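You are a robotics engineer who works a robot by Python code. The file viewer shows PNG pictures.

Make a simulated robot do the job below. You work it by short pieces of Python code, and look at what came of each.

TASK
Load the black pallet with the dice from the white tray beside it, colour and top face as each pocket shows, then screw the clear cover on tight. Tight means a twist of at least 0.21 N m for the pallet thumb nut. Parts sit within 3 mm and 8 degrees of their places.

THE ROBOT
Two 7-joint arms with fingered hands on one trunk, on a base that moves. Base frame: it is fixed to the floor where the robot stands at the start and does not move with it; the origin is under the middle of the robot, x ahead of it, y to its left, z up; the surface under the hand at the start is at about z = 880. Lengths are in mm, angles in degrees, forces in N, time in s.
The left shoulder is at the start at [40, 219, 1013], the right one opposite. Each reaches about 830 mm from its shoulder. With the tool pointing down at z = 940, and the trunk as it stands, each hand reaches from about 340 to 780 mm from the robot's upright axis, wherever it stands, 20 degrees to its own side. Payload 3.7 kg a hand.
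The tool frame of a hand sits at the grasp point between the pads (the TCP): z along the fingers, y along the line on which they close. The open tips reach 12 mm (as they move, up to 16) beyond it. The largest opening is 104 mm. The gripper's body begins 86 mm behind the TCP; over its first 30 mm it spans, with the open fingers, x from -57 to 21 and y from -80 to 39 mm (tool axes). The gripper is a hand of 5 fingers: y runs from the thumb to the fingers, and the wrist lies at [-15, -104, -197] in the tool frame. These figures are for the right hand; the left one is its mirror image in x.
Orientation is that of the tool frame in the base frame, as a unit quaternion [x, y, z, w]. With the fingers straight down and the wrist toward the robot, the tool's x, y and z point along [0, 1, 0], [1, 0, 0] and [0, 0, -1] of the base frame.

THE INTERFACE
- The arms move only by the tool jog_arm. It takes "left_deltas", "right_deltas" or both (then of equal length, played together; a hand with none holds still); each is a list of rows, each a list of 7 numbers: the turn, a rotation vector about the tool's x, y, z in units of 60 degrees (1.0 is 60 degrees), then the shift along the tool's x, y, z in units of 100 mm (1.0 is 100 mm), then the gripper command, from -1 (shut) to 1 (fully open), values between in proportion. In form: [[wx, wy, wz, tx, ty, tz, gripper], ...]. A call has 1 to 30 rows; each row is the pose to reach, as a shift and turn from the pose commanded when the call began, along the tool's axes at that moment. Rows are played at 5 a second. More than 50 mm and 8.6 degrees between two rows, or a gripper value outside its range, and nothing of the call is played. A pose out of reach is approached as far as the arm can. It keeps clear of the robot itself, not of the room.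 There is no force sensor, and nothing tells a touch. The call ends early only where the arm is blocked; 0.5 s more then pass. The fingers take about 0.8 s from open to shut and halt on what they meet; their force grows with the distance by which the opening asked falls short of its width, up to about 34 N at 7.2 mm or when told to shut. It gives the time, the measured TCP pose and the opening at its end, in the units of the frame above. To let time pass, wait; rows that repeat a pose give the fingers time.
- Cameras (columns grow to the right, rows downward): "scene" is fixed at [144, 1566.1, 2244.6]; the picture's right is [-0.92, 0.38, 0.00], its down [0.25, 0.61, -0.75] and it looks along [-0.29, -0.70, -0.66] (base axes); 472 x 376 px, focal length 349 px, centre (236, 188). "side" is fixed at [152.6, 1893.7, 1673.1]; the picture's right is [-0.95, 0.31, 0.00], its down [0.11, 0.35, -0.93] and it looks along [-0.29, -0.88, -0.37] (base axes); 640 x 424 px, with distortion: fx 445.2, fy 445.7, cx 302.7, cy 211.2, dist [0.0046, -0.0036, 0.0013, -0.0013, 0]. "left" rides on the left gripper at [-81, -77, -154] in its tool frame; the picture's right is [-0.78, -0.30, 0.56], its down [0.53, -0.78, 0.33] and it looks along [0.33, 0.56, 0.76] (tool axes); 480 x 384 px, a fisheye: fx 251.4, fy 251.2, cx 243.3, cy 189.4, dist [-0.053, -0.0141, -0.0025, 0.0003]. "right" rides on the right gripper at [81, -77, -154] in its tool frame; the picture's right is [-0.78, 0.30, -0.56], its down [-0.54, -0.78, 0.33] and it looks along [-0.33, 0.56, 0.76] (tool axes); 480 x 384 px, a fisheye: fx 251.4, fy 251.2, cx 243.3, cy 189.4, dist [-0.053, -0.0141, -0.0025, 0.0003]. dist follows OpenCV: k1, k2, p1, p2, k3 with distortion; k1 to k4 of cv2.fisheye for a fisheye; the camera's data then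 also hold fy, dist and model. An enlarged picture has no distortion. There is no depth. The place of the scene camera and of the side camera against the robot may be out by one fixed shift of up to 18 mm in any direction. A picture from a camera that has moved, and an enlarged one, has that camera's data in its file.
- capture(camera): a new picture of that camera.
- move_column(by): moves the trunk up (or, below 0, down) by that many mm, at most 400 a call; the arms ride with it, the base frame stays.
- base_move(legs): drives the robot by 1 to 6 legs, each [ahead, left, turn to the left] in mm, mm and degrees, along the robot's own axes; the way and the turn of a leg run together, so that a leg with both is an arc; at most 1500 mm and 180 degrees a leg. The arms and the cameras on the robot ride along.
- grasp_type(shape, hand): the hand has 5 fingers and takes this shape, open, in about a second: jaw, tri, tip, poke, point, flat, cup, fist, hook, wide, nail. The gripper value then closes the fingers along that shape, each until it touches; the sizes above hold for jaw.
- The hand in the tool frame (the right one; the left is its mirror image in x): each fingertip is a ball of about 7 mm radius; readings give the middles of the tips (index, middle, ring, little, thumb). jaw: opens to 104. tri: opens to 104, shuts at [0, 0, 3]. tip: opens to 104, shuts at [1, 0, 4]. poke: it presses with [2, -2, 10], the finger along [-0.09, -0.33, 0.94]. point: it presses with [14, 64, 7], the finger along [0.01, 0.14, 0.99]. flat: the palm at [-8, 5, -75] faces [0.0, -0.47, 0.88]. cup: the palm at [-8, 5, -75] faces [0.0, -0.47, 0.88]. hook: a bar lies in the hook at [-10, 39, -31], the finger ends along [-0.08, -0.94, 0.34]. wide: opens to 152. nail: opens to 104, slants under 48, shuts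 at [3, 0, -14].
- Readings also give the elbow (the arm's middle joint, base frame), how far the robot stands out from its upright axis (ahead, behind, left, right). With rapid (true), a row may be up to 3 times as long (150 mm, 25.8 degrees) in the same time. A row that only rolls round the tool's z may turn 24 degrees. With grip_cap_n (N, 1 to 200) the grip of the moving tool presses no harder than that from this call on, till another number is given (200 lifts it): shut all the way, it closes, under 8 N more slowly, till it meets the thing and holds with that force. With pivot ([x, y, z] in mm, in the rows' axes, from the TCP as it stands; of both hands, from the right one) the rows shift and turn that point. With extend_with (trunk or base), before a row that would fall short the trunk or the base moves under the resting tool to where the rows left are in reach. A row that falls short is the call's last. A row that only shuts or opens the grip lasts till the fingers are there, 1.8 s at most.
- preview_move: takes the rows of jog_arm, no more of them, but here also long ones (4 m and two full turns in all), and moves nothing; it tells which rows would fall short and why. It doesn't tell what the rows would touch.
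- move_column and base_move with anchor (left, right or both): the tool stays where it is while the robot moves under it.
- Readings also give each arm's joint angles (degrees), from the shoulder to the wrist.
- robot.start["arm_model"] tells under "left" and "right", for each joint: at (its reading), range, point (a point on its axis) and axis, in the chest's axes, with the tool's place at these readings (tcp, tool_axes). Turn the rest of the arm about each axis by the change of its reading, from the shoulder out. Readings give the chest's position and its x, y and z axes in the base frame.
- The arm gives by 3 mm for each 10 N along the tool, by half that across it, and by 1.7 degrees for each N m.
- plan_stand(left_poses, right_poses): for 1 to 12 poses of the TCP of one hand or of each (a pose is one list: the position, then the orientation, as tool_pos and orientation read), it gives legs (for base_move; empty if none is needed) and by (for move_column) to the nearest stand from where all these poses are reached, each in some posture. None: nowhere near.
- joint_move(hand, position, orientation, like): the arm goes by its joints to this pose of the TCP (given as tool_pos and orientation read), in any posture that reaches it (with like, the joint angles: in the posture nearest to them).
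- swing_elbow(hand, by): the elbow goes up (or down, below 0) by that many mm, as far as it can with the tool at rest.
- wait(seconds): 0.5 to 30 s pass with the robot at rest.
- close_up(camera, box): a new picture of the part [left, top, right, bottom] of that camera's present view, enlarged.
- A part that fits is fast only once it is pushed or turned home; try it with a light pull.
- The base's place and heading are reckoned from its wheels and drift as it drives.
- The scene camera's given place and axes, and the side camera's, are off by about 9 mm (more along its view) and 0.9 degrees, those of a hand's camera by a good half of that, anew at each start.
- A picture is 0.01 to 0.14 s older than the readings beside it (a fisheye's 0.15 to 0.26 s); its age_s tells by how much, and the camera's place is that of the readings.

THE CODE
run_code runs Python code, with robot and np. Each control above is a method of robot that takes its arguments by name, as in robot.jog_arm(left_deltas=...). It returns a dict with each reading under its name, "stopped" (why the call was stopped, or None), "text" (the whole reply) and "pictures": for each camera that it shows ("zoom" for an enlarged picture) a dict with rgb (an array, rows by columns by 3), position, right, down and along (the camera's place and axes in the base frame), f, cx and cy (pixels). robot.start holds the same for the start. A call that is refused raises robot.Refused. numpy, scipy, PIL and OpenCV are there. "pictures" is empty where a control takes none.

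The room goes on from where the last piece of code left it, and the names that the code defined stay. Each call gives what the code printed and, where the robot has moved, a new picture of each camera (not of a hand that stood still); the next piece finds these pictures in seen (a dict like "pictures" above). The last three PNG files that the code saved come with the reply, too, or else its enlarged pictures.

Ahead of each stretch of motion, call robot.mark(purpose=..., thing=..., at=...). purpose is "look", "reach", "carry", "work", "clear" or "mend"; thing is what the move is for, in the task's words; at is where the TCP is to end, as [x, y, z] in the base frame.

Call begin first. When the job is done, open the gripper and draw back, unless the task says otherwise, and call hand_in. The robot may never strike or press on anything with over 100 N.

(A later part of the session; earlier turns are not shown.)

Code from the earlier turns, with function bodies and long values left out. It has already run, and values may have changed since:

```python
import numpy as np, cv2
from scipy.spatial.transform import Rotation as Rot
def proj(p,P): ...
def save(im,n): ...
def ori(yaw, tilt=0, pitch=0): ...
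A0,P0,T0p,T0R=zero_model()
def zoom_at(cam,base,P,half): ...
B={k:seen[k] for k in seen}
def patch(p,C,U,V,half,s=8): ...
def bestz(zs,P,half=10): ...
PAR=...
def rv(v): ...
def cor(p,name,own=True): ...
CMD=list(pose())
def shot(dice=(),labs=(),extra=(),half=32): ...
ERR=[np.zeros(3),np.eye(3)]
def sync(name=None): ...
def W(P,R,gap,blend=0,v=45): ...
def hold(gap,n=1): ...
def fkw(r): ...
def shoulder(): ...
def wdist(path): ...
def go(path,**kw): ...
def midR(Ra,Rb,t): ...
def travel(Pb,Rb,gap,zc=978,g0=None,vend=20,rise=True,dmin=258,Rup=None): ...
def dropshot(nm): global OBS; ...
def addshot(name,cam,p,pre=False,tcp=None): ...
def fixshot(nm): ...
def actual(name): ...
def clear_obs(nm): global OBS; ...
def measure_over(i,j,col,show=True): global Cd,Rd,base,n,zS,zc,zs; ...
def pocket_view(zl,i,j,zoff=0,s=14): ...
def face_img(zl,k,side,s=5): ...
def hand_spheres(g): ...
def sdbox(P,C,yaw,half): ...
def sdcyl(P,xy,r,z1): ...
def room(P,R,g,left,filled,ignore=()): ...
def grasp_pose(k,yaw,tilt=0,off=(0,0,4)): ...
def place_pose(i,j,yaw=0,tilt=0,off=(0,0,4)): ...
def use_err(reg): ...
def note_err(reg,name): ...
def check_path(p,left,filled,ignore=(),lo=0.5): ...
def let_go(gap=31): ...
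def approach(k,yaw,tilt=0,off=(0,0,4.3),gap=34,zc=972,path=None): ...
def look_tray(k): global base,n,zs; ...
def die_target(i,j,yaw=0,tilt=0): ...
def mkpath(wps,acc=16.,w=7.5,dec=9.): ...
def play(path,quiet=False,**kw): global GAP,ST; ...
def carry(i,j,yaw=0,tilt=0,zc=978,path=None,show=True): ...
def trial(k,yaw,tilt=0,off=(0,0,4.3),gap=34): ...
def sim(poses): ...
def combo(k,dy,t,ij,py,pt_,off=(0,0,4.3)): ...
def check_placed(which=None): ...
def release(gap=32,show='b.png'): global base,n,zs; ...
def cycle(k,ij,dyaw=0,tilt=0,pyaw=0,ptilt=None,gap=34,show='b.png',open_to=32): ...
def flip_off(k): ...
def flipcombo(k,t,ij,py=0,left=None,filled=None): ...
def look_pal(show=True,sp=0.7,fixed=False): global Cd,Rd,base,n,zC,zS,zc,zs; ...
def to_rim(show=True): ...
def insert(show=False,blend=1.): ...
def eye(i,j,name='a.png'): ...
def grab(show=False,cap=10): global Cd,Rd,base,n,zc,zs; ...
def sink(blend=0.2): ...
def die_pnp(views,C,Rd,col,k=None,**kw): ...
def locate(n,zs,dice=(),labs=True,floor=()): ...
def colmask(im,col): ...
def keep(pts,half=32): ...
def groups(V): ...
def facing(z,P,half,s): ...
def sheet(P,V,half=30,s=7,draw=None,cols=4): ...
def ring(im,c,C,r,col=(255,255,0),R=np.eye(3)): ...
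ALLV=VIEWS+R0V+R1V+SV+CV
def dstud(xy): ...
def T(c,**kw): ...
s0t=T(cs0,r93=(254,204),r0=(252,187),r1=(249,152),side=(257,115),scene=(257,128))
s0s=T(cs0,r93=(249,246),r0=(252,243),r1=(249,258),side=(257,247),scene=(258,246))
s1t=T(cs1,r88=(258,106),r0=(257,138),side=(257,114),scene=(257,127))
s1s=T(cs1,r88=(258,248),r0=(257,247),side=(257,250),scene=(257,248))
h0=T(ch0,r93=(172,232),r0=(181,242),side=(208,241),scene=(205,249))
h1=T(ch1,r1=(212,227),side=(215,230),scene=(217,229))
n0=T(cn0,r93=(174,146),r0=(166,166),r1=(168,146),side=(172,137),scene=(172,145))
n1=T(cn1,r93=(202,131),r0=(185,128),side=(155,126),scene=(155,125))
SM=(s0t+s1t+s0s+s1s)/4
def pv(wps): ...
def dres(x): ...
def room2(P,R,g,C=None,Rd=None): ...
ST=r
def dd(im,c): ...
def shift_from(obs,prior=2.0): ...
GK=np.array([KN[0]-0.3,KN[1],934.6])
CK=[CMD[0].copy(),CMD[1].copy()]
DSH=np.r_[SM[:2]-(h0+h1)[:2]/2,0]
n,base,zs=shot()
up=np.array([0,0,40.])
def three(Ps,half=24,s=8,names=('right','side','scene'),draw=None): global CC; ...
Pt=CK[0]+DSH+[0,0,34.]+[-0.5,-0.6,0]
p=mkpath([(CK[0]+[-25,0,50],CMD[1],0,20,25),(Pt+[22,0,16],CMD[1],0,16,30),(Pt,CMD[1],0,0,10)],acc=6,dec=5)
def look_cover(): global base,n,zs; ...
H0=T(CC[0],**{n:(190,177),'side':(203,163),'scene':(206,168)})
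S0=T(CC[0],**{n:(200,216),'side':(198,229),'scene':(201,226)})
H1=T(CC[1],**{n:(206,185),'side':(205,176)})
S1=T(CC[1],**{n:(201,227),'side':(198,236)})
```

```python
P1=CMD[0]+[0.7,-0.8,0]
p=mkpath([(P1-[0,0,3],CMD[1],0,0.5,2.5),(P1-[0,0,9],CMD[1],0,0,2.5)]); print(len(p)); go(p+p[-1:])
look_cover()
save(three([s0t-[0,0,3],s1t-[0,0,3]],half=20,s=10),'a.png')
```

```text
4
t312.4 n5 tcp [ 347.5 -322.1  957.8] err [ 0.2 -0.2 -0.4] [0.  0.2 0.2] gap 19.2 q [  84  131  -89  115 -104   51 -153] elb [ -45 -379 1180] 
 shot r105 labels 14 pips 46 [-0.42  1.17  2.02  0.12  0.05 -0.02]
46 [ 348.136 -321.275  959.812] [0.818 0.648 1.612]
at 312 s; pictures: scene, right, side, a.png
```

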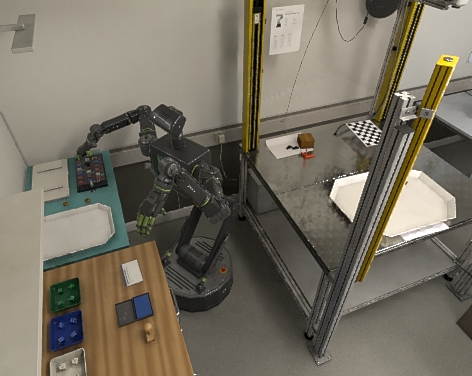

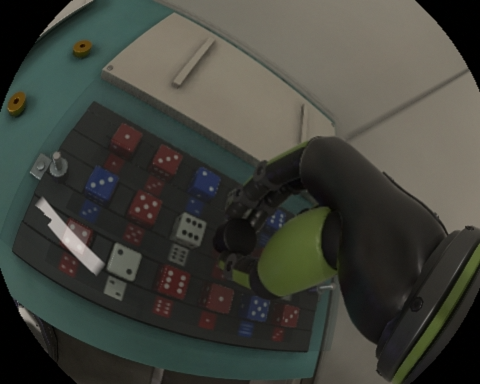

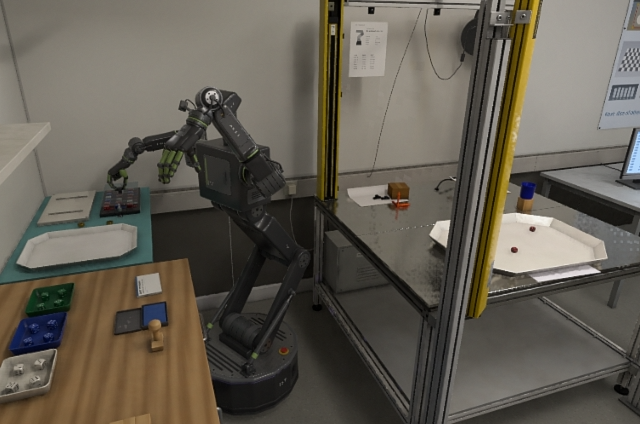

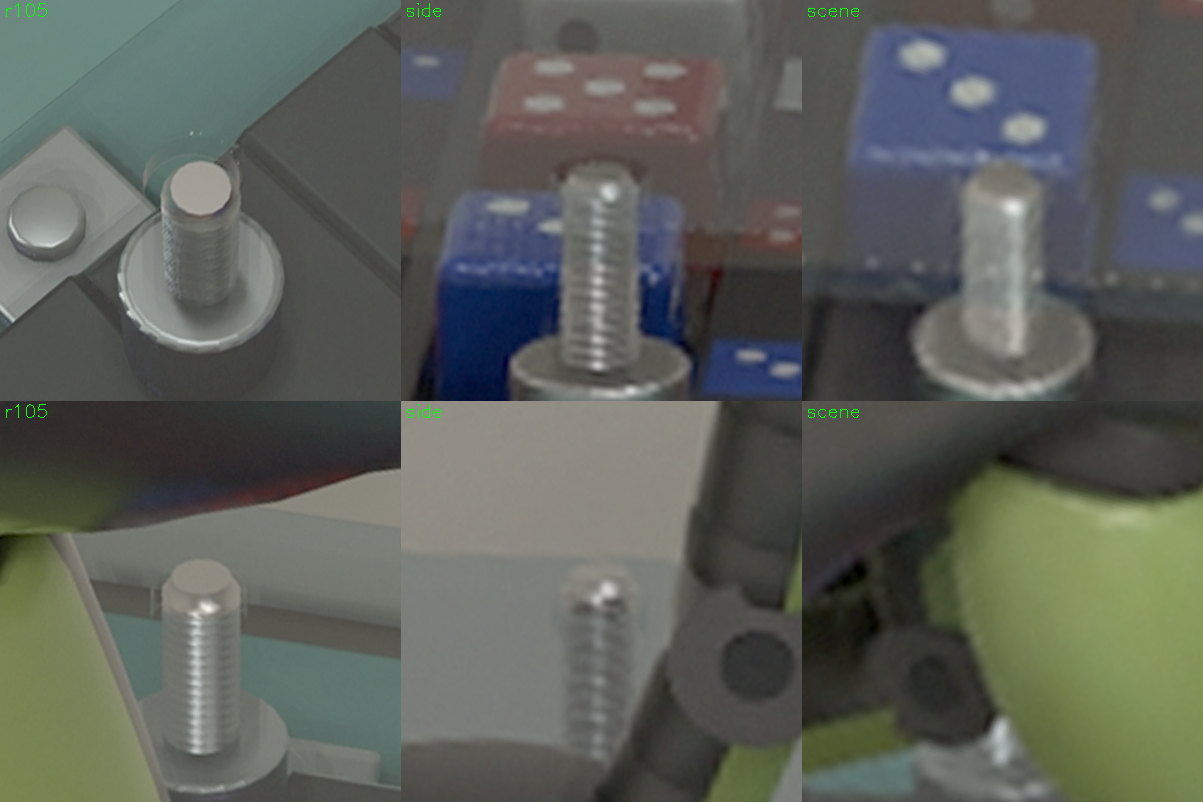

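```python
P1=CMD[0]+[0,-1.1,0]
p=mkpath([(P1-[0,0,1],CMD[1],0,0.3,1.5),(P1-[0,0,7],CMD[1],0,0,2.5)]); print(len(p)); go(p+p[-1:])
look_cover()
save(three([s0t-[0,0,8],s1t-[0,0,8]],half=20,s=10),'a.png')
```

```text
4
t313.5 n5 tcp [ 348.1 -322.6  952.3] err [0.8 0.4 1.1] [0.  0.2 0.3] gap 19.2 q [  86  131  -91  115 -105   51 -154] elb [ -45 -380 1173] 
 shot r106 labels 13 pips 44 [-0.67 -1.12  1.12  0.11  0.1  -0.13]
44 [ 348.196 -322.798  953.084] [0.877 0.225 1.884]
at 314 s; pictures: scene, right, side, a.png
```

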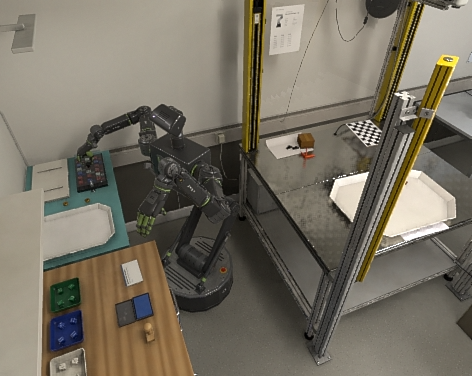

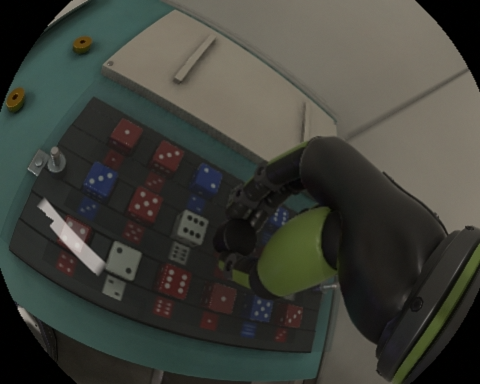

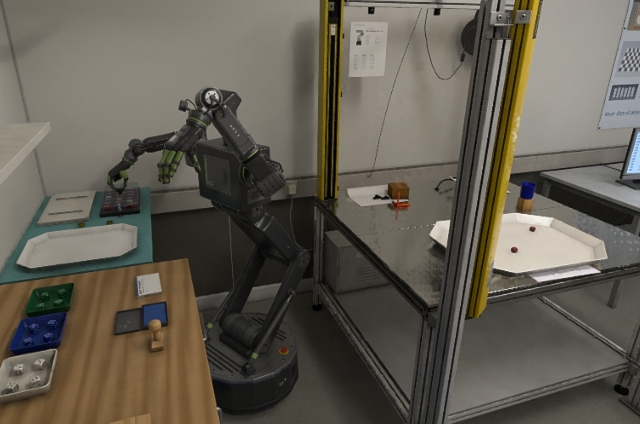

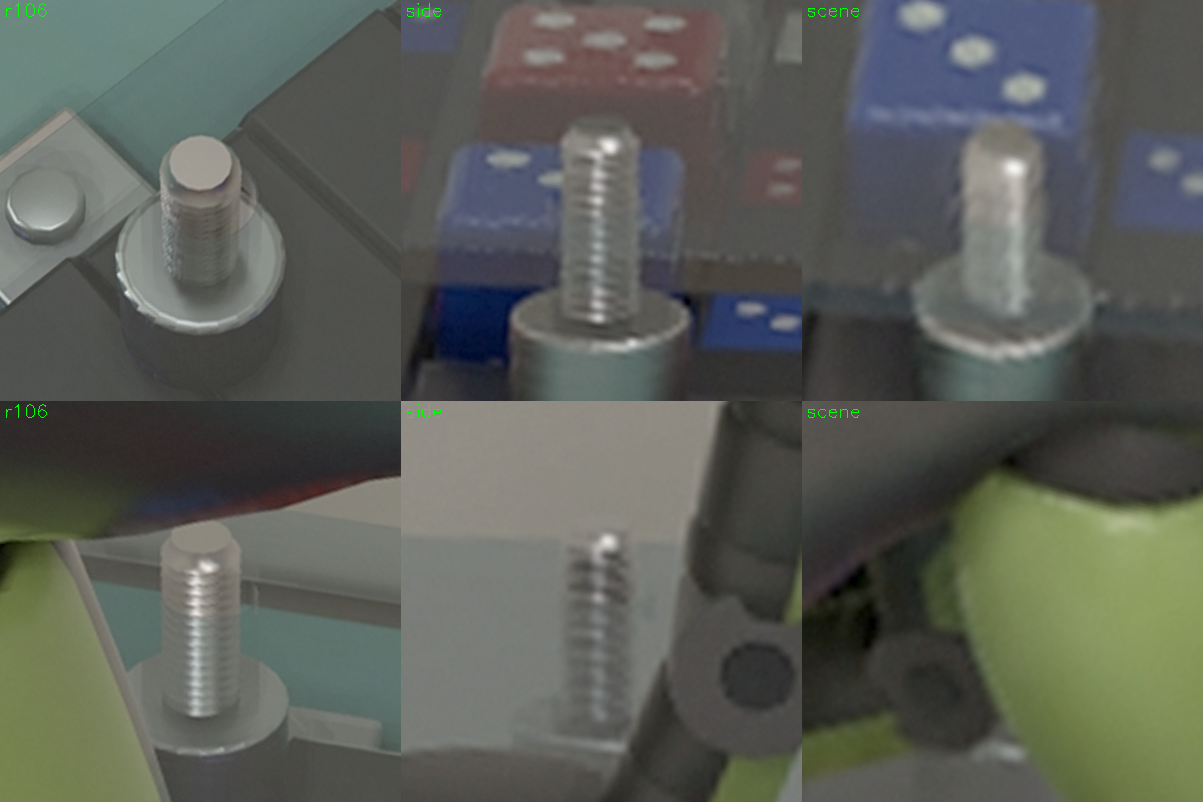

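```python
P1=CMD[0]+[0.3,0.3,-10.3]
p=mkpath([(P1,CMD[1],0,0,3.5)]); print(len(p)); go(p+p[-1:])
look_cover()
save(three([s0s+[0,0,4],s1s+[0,0,4]],half=20,s=10,draw=lambda im,c,P:ring(im,c,P,4.85)),'a.png')
```

```text
4
t314.6 n5 tcp [ 346.3 -323.   943.8] err [-1.3 -0.3  2.9] [-0.  -0.3  0.3] gap 19.3 q [  86  130  -93  115 -106   49 -153] elb [ -42 -377 1174] 
 shot r107 labels 12 pips 41 [ 1.45  0.27 -0.51  0.09  0.18 -0.11]
41 [ 348.088 -322.394  943.459] [0.469 0.329 2.559]
at 315 s; pictures: scene, right, side, a.png
```

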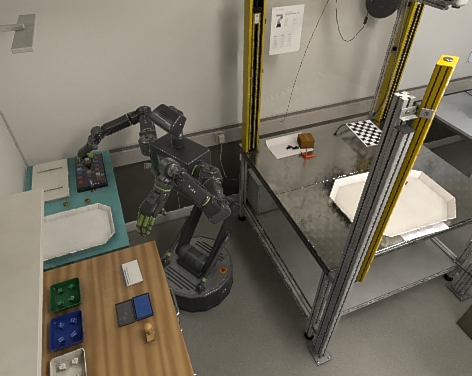

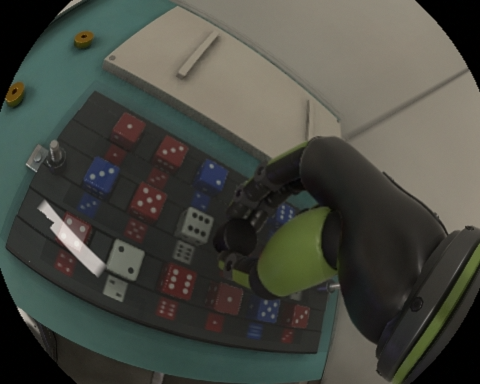

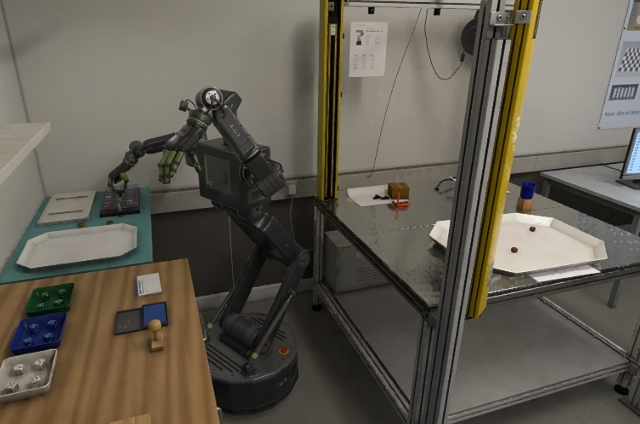

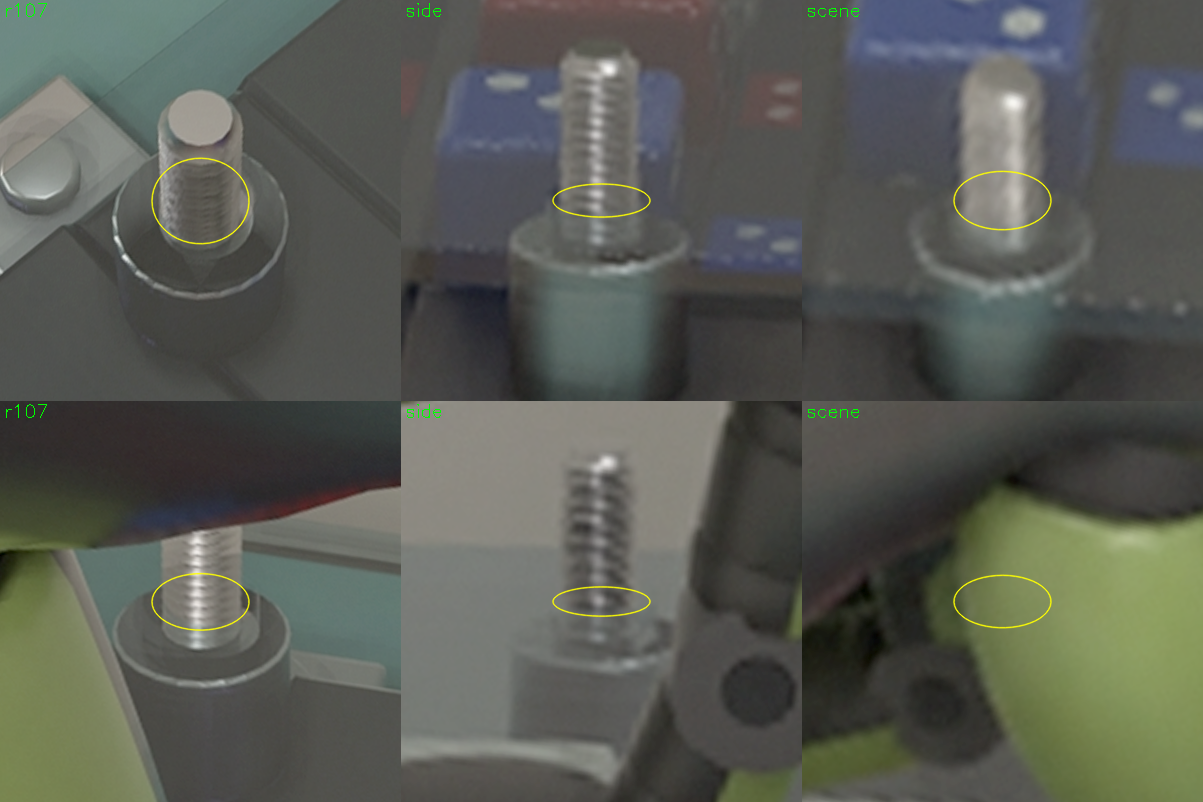

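```python
def poly(im,c,C,r,a0,col=(255,255,0),R=np.eye(3)):
    t=np.radians(a0+15+30*np.arange(12)); X=np.array(C)+np.c_[r*np.cos(t),r*np.sin(t),0*t]@R.T
    cv2.polylines(im,[np.round((proj(c,X)-0.5)*16).astype(np.int32)],True,col,1,cv2.LINE_AA,4)
def nut_fit(z,C,verbose=True,R=np.eye(3),half=19,s=10):
    """outline of the top face in its own plane"""
    im,ok,g=patch(z,C,R[:,0],R[:,1],half,s); return im.clip(0,255).astype(np.uint8)
tiles=[]
for N_ in (n0,n1):
    for nm,Z in groups(ALLV).items():
        z=bestz(Z,N_,14)
        if z is None or nm not in('r93','r0'): continue
        im=nut_fit(z,N_).copy(); cv2.putText(im,nm,(4,16),0,.6,(0,255,0),1); tiles.append(im)
save(np.hstack(tiles),'a.png')
for yaw in (0,10,20):
    print(yaw,sim([(CMD[0]+[0,0,35],CMD[1]),(np.r_[n0[:2],975],ori(yaw)),(np.r_[n0[:2],895],ori(yaw)),(np.r_[n0[:2],965],ori(yaw)),(np.r_[s0t[:2],965],ori(yaw)),(np.r_[s0t[:2],933],ori(yaw))]))
```

```text
0 ok
10 ok
20 ok
at 315 s; pictures: scene, side, a.png
```

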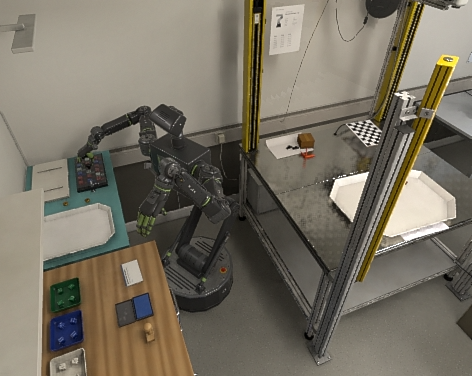

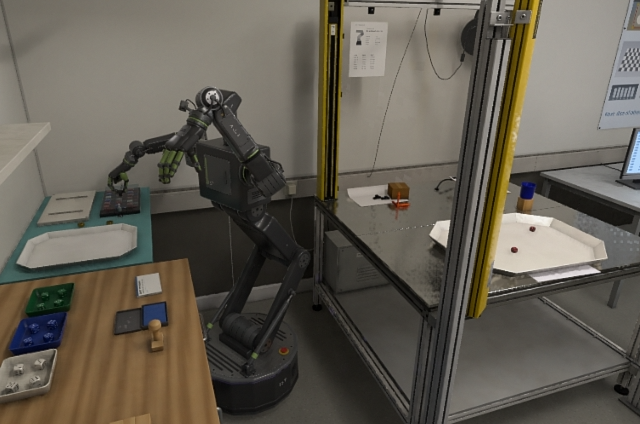

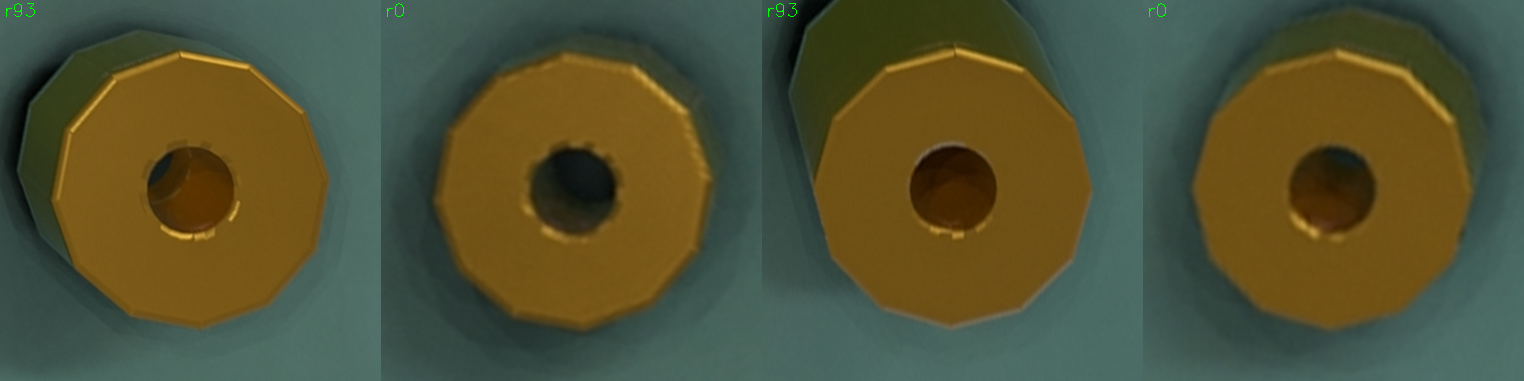

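```python
robot.mark(purpose='clear',thing='clear cover on the pallet',at=list(map(float,CMD[0]+[0,0,35])))
go(hold(44))
NC=np.array([0,0.5,0.]); RN=ori(19.3); GN=np.r_[n0[:2],895.6]-RN@NC
robot.mark(purpose='reach',thing='thumb nut',at=list(map(float,GN)))
ERR[0]=np.array([0.7,-0.2,1.2]); ERR[1]=rv([0,0.1,0.15])
p=mkpath([(CMD[0]+[0,0,36],CMD[1],44,22,25),W([GN[0],GN[1],972],RN,40,35,45),W(GN+[0,0,17],RN,40,0,18)]); print(len(p)); go(p+p[-1:]*2)
n,base,zs=shot(labs=[(i,j) for i in range(3) for j in range(6)]); print(len(zs))
save(three([n0,n1],half=24,s=9,draw=lambda im,c,P:poly(im,c,P,13.9,19.3 if P is n0 else 14.2)),'a.png')
```

```text
t316.0 n1 tcp [ 345.6 -323.3  940.7] err [-2.  -0.6 -0.2] [0.  0.  0.2] gap 44.6 q [  86  130  -93  115 -106   49 -153] elb [ -42 -377 1174] 
13
t319.8 n15 tcp [383.7 -59.6 911.7] err [ 1.4 -0.7  0.3] [ 0.2 -0.  -0.3] gap 40.7 q [  77   98  -90  128 -127   54 -125] elb [ 133 -351 1168] 
1
at 320 s; pictures: scene, right, side, a.png
```

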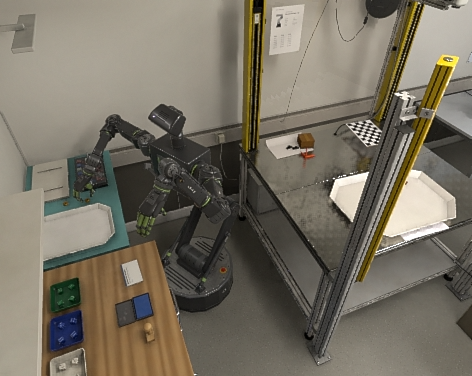

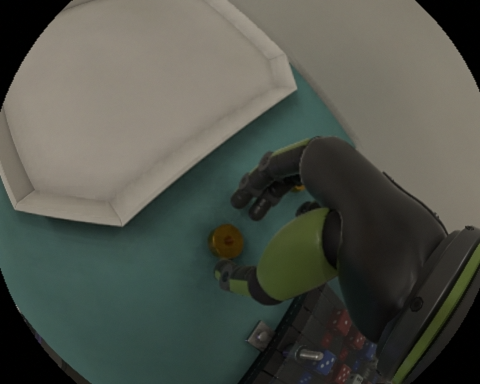

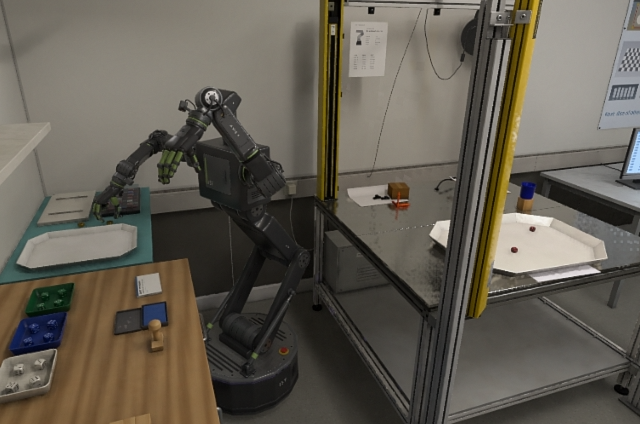

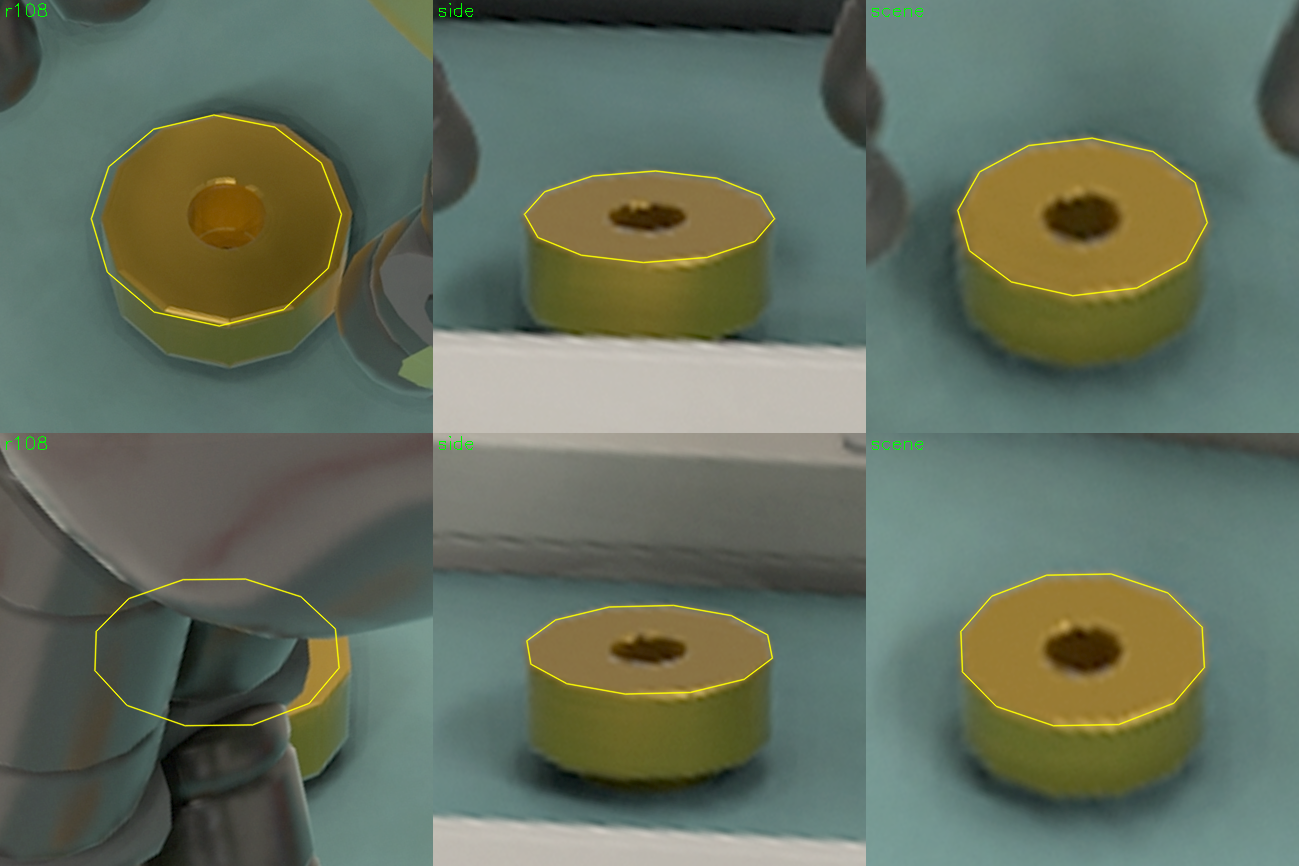

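```python
cN=CC[0][n]
save(three([s0t],half=16,s=14,names=('right',),draw=lambda im,c,P:ring(im,c,P,2.9)),'a.png')
```

```text
at 320 s; pictures: a.png
```

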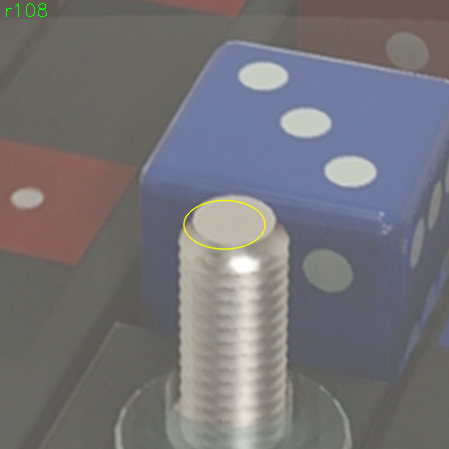

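```python
PAR['s_'+n][:3]+=shift_from([(cN,(227,214),n0),(CC[0][n],(235,221),s0t)]); sync(n); print(actual(n)[0],ERR[0]); ERR[1]=np.eye(3)
ERR[0]=0.7*ERR[0]+0.3*np.array([0.6,0,1.0])
p=mkpath([W(GN+[0,0,7],RN,38,2,7),W(GN,RN,38,0,5)]); go(p+[(p[-1][0],p[-1][1],0)],grip_cap_n=14); print(ST['right_fingertips'])
n,base,zs=shot()
save(three([n0,s0t],half=24,s=9,draw=lambda im,c,P:poly(im,c,P,13.9,19.3) if P is n0 else ring(im,c,P,2.9)),'a.png')
```

```text
shift [0.22 1.24 0.36] res [-0.05 -0.16  0.02  0.08  0.11 -0.1 ]
[384.365 -58.775 911.308] [ 2.083  0.076 -0.092]
t322.1 n4 tcp [383.5 -60.2 894.5] err [ 2.2 -1.1 -0.9] [ 0.1 -0.1  0.1] gap 20.3 q [  75   97  -92  127 -130   51 -123] elb [ 134 -348 1166] 
[[8.2, 15.5, 4.0], [-9.2, 16.5, 4.1], [-24.8, -7.2, -59.8], [-36.6, -8.5, -66.2], [0.0, -19.0, 2.8]]
at 322 s; pictures: scene, right, side, a.png
```

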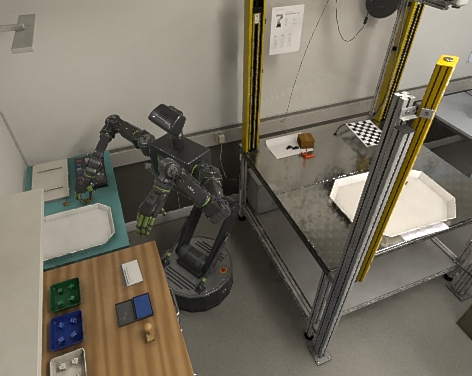

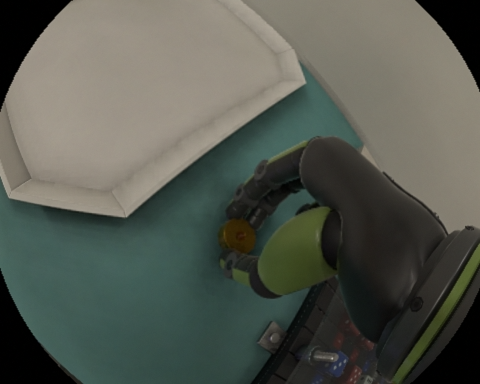

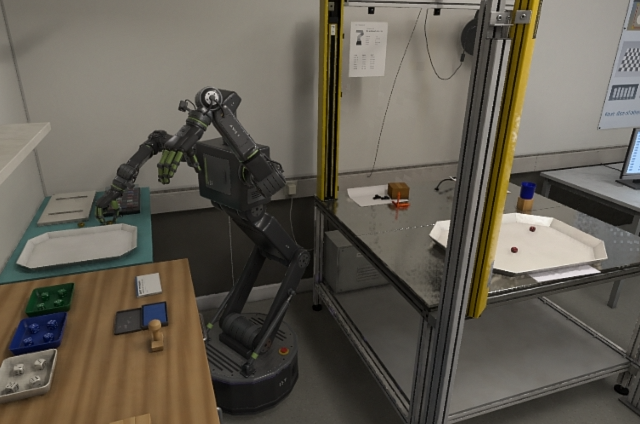

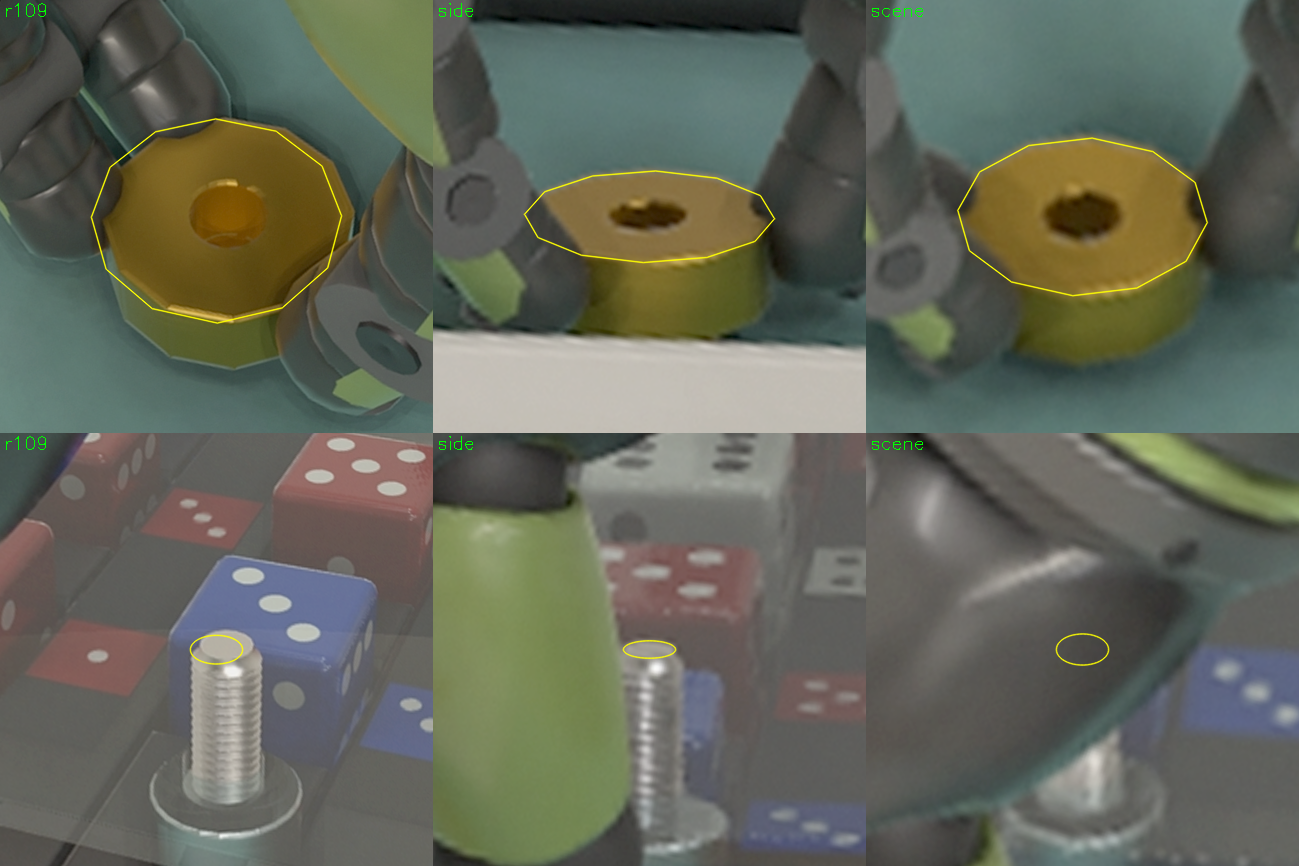

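```python
PAR['s_'+n][:3]+=shift_from([(CC[0][n],(228,214),n0+[0.1,0,0.05]),(CC[1][n],(227,213),s0t)]); sync(n); P,R=actual(n); NH=R.T@(n0-P); print('nut top in tool',NH,ERR[0])
NUT_H=13.8
def nut_pose(top,yaw): 
    R=ori(yaw); return np.array(top,float)-R@NH,R
Pt,Rt=nut_pose(s0t+[0,0,3+NUT_H],19.3)
robot.mark(purpose='carry',thing='thumb nut onto the near stud',at=list(map(float,Pt-[0,0,8])))
ERR[0]=np.array([0.9,0.2,0.6]); ERR[1]=np.eye(3)
p=mkpath([(np.r_[CMD[0][:2],968],CMD[1],0,35,30),W(np.r_[Pt[:2],968],Rt,0,12,30),W(Pt,Rt,0,0,9)]); print(len(p),[np.round(x[0]).tolist() for x in p]); go(p+p[-1:]*3)
look_cover(); P,R=actual(n); top=P+R@NH; print(top,top-s0t)
save(three([s0t+[0,0,8]],half=26,s=10,draw=lambda im,c,P:poly(im,c,top,13.9,19.3)),'a.png')
```

```text
shift [ 0.64  1.21 -0.02] res [-0.05 -0.19  0.03  0.1   0.12 -0.13]
nut top in tool [ 0.426  0.061 -0.639] [ 2.196 -0.203 -0.144]
10 [[381.0, -59.0, 906.0], [381.0, -59.0, 930.0], [379.0, -65.0, 957.0], [372.0, -88.0, 968.0], [363.0, -115.0, 968.0], [355.0, -140.0, 968.0], [349.0, -158.0, 967.0], [346.0, -168.0, 964.0], [345.0, -170.0, 956.0], [345.0, -170.0, 951.0]]
t324.8 n13 tcp [ 347.4 -169.6  949.6] err [ 1.9  0.4 -1. ] [ 0.1 -0.1  0.1] gap 20.4 q [  83  121  -90  128 -105   49 -155] elb [  10 -382 1179] 
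 shot r110 labels 12 pips 46 [ 1.63  0.17 -0.21 -0.12  0.04 -0.09]
46 [ 347.666 -169.769  949.829] [ 2.194  0.205 -0.751]
[ 347.581 -169.348  950.469] [ 1.292  0.004 15.45 ]
at 325 s; pictures: scene, right, side, a.png
```

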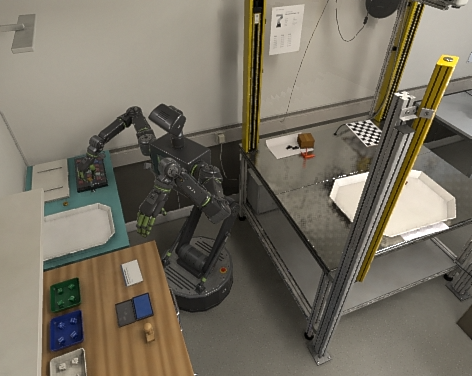

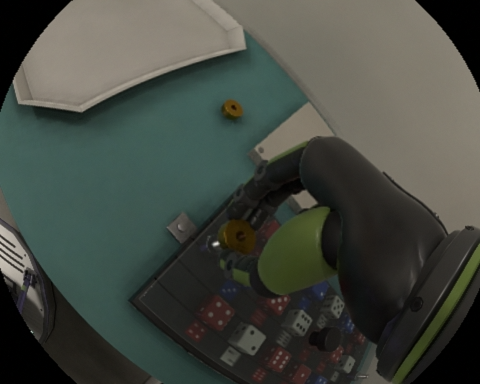

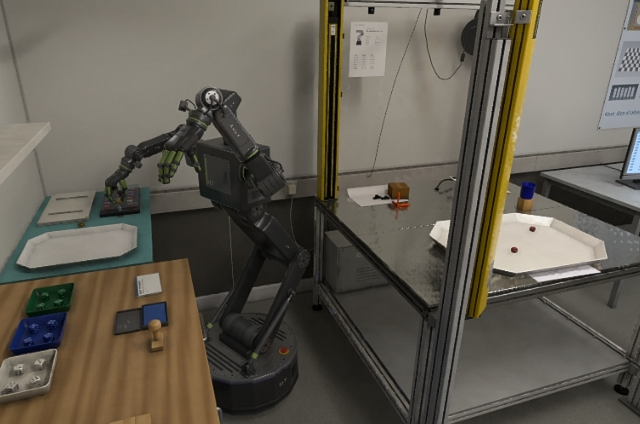

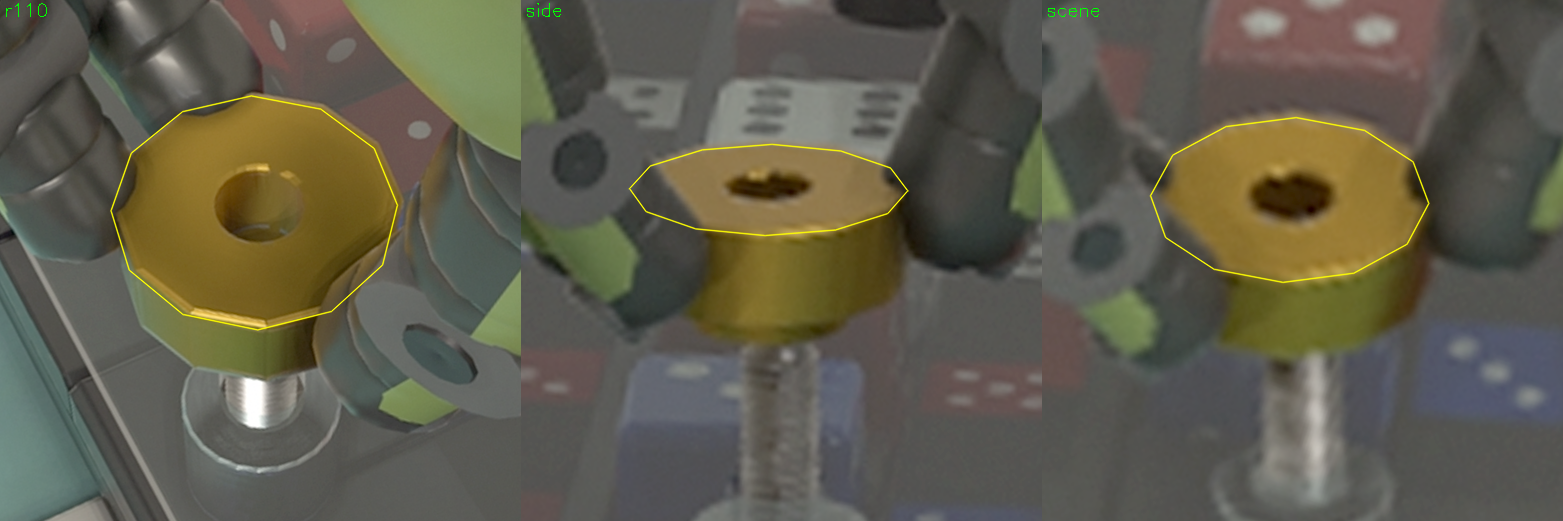

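```python
top=T(CC[0],**{n:(259,206),'side':(247,185),'scene':(250,194)}); P,R=actual(n); NH=R.T@(top-P); print(NH,top-s0t)
d=np.r_[(s0t-top)[:2],0]; P1=CMD[0]+d
p=mkpath([(P1-[0,0,0.8],CMD[1],0,0.3,1.2),(P1-[0,0,6.5],CMD[1],0,0,2)]); print(len(p)); go(p+p[-1:]*2)
def look_nut(S,a0=None,name='a.png'):
    global top
    look_cover(); P,R=actual(n); top=P+R@NH; Rh=R@ori(0).T; yaw=np.degrees(np.arctan2(R[1,1],R[0,1])); yc=np.degrees(np.arctan2(CMD[1][1,1],CMD[1][0,1]))
    print('top by hand',top.round(2),(top-S).round(2),'yaw %.2f cmd %.2f diff %.2f'%(yaw,yc,(yaw-yc+180)%360-180),'rot',Rot.from_matrix(R@CMD[1].T).as_rotvec(degrees=True).round(2),ST['right_fingertips'])
    save(three([np.r_[S[:2],top[2]-6]],half=26,s=10,draw=lambda im,c,P:poly(im,c,top,13.9,yaw+A0[0])),name)
A0=[0.]
look_nut(s0t)
```

```text
[ 347.51 -169.8   950.78] [0.1  0.18 0.11]
[ 0.027 -0.16  -0.955] [ 1.217 -0.446 15.765]
5
t326.3 n7 tcp [ 344.9 -170.9  945. ] err [ 0.6 -1.4  0.9] [ 0.1 -0.1  0.1] gap 20.3 q [  83  121  -91  129 -106   48 -155] elb [  11 -381 1180] 
 shot r111 labels 12 pips 46 [ 1.13  0.82 -1.08  0.14 -0.06 -0.05]
46 [ 345.47  -169.226  945.236] [1.214 0.302 1.156]
top by hand [ 345.31 -169.26  946.19] [-0.98  0.1  11.17] yaw 19.43 cmd 19.30 diff 0.13 rot [ 0.11 -0.11  0.13] [[9.1, 16.3, 4.3], [-9.2, 16.5, 4.1], [-25.1, -4.6, -65.7], [-36.6, -5.5, -70.1], [-1.0, -19.4, 2.0]]
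at 326 s; pictures: scene, right, side, a.png
```

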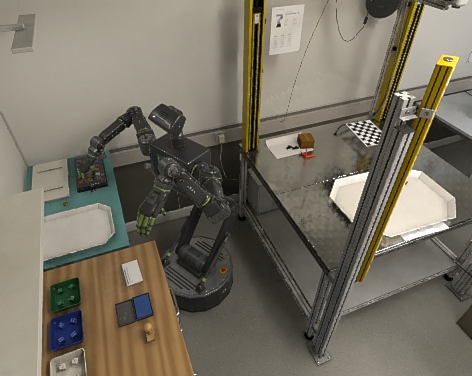

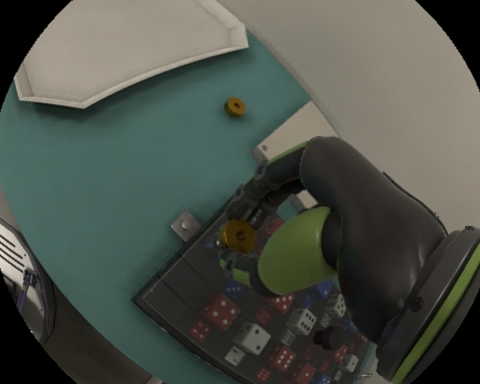

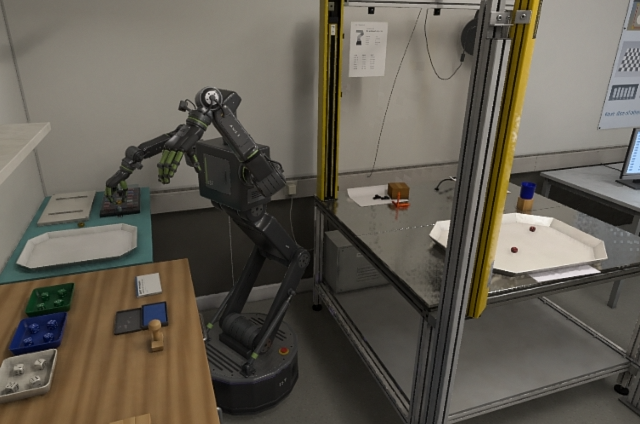

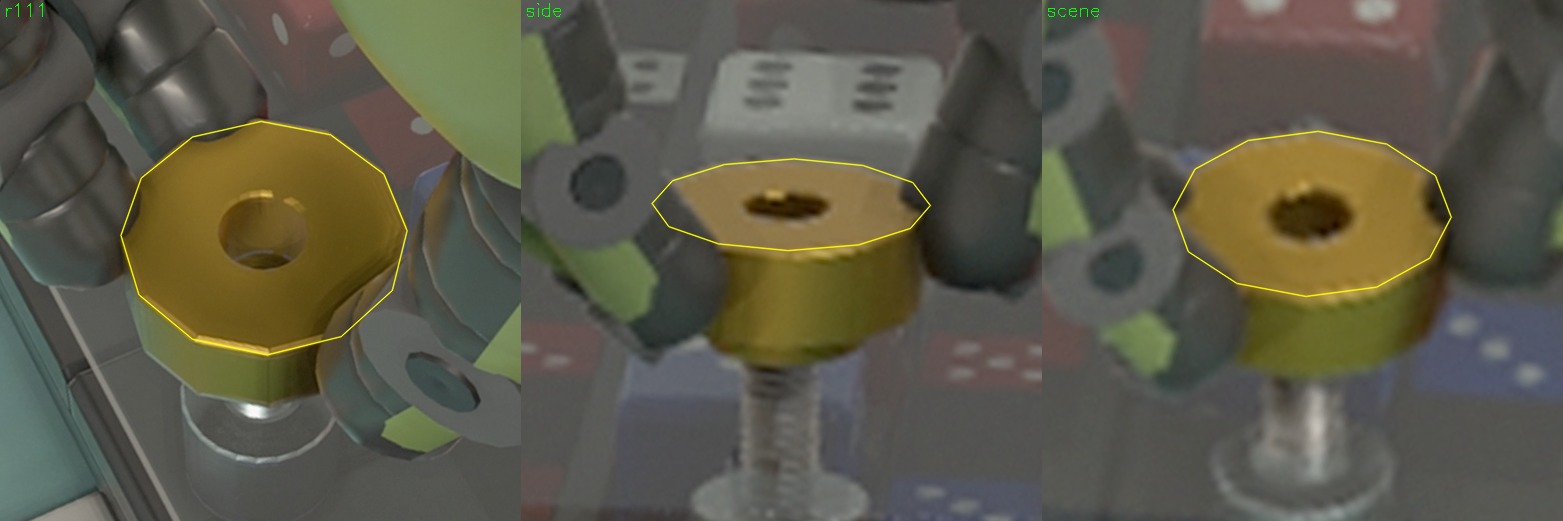

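```python
top=T(CC[0],**{n:(264,230),'side':(266,206),'scene':(268,215)}); print(top-s0t)
P1=CMD[0]+[0.6,0,-3]
p=mkpath([(P1,CMD[1],0,0,2)]); print(len(p)); go(p+p[-1:]*2)
look_nut(s0t)
```

```text
[ 345.68 -169.43  945.95] [0.11 0.06 0.16]
[-0.608 -0.077 10.931]
2
t327.2 n4 tcp [ 345.3 -169.9  941.6] err [ 0.4 -0.4  0.5] [ 0.1 -0.1  0.1] gap 19.8 q [  83  120  -91  128 -107   47 -154] elb [   9 -382 1180] 
 shot r112 labels 11 pips 45 [-0.42 -1.13  0.72  0.07  0.1  -0.03]
45 [ 346.134 -169.655  941.773] [ 1.278 -0.126  0.693]
top by hand [ 345.98 -169.68  942.73] [-0.31 -0.33  7.71] yaw 19.41 cmd 19.30 diff 0.11 rot [0.11 0.11 0.11] [[8.7, 15.4, 3.9], [-9.2, 16.5, 4.1], [-25.1, -4.6, -65.7], [-36.6, -5.5, -70.1], [-1.0, -19.4, 2.0]]
at 327 s; pictures: scene, right, side, a.png
```

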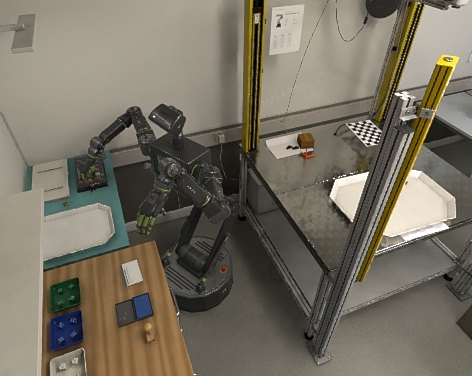

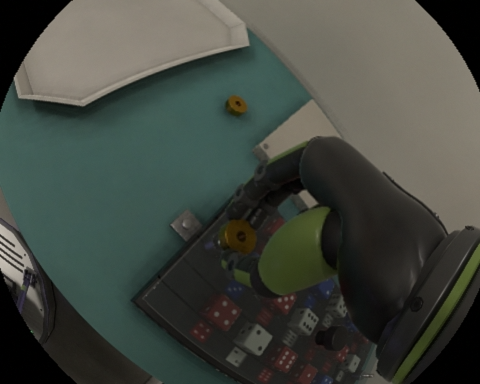

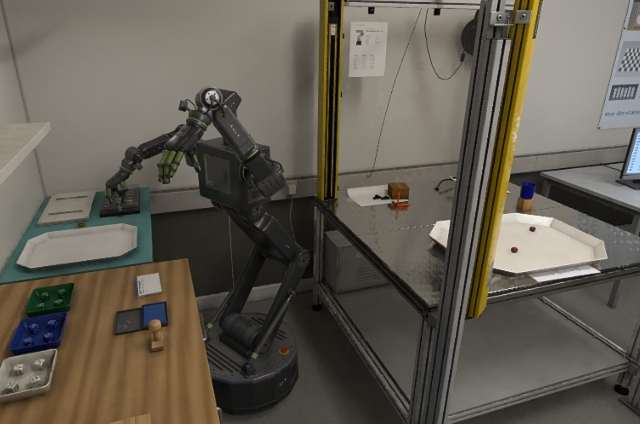

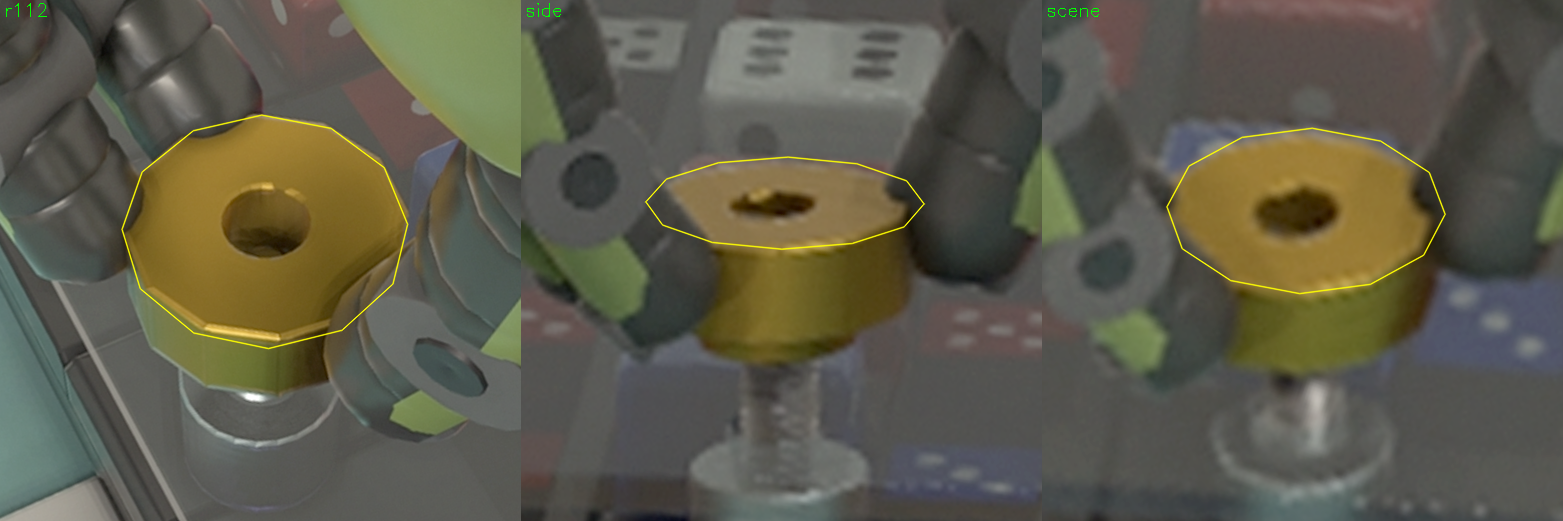

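```python
top=T(CC[0],**{n:(266,221),'side':(251,204),'scene':(254,212)}); print(top-s0t)
def gold(im):
    im=im.astype(float); return (im[...,0]+im[...,1])/2-im[...,2]
look_nut(s0t)
c=CC[0]; save(three([np.r_[s0t[:2],top[2]-6]],half=19,s=16),'b.png')
```

```text
[ 347.12 -170.28  942.15] [0.17 0.29 0.14]
[ 0.832 -0.93   7.136]
 shot r113 labels 11 pips 45 [-0.41 -1.13  0.72  0.07  0.1  -0.03]
45 [ 346.135 -169.655  941.772] [ 1.279 -0.127  0.692]
top by hand [ 345.98 -169.68  942.73] [-0.31 -0.33  7.71] yaw 19.41 cmd 19.30 diff 0.11 rot [0.11 0.11 0.11] [[8.7, 15.4, 3.9], [-9.2, 16.5, 4.1], [-25.1, -4.6, -65.7], [-36.6, -5.5, -70.1], [-1.0, -19.4, 2.0]]
at 327 s; pictures: a.png, b.png
```

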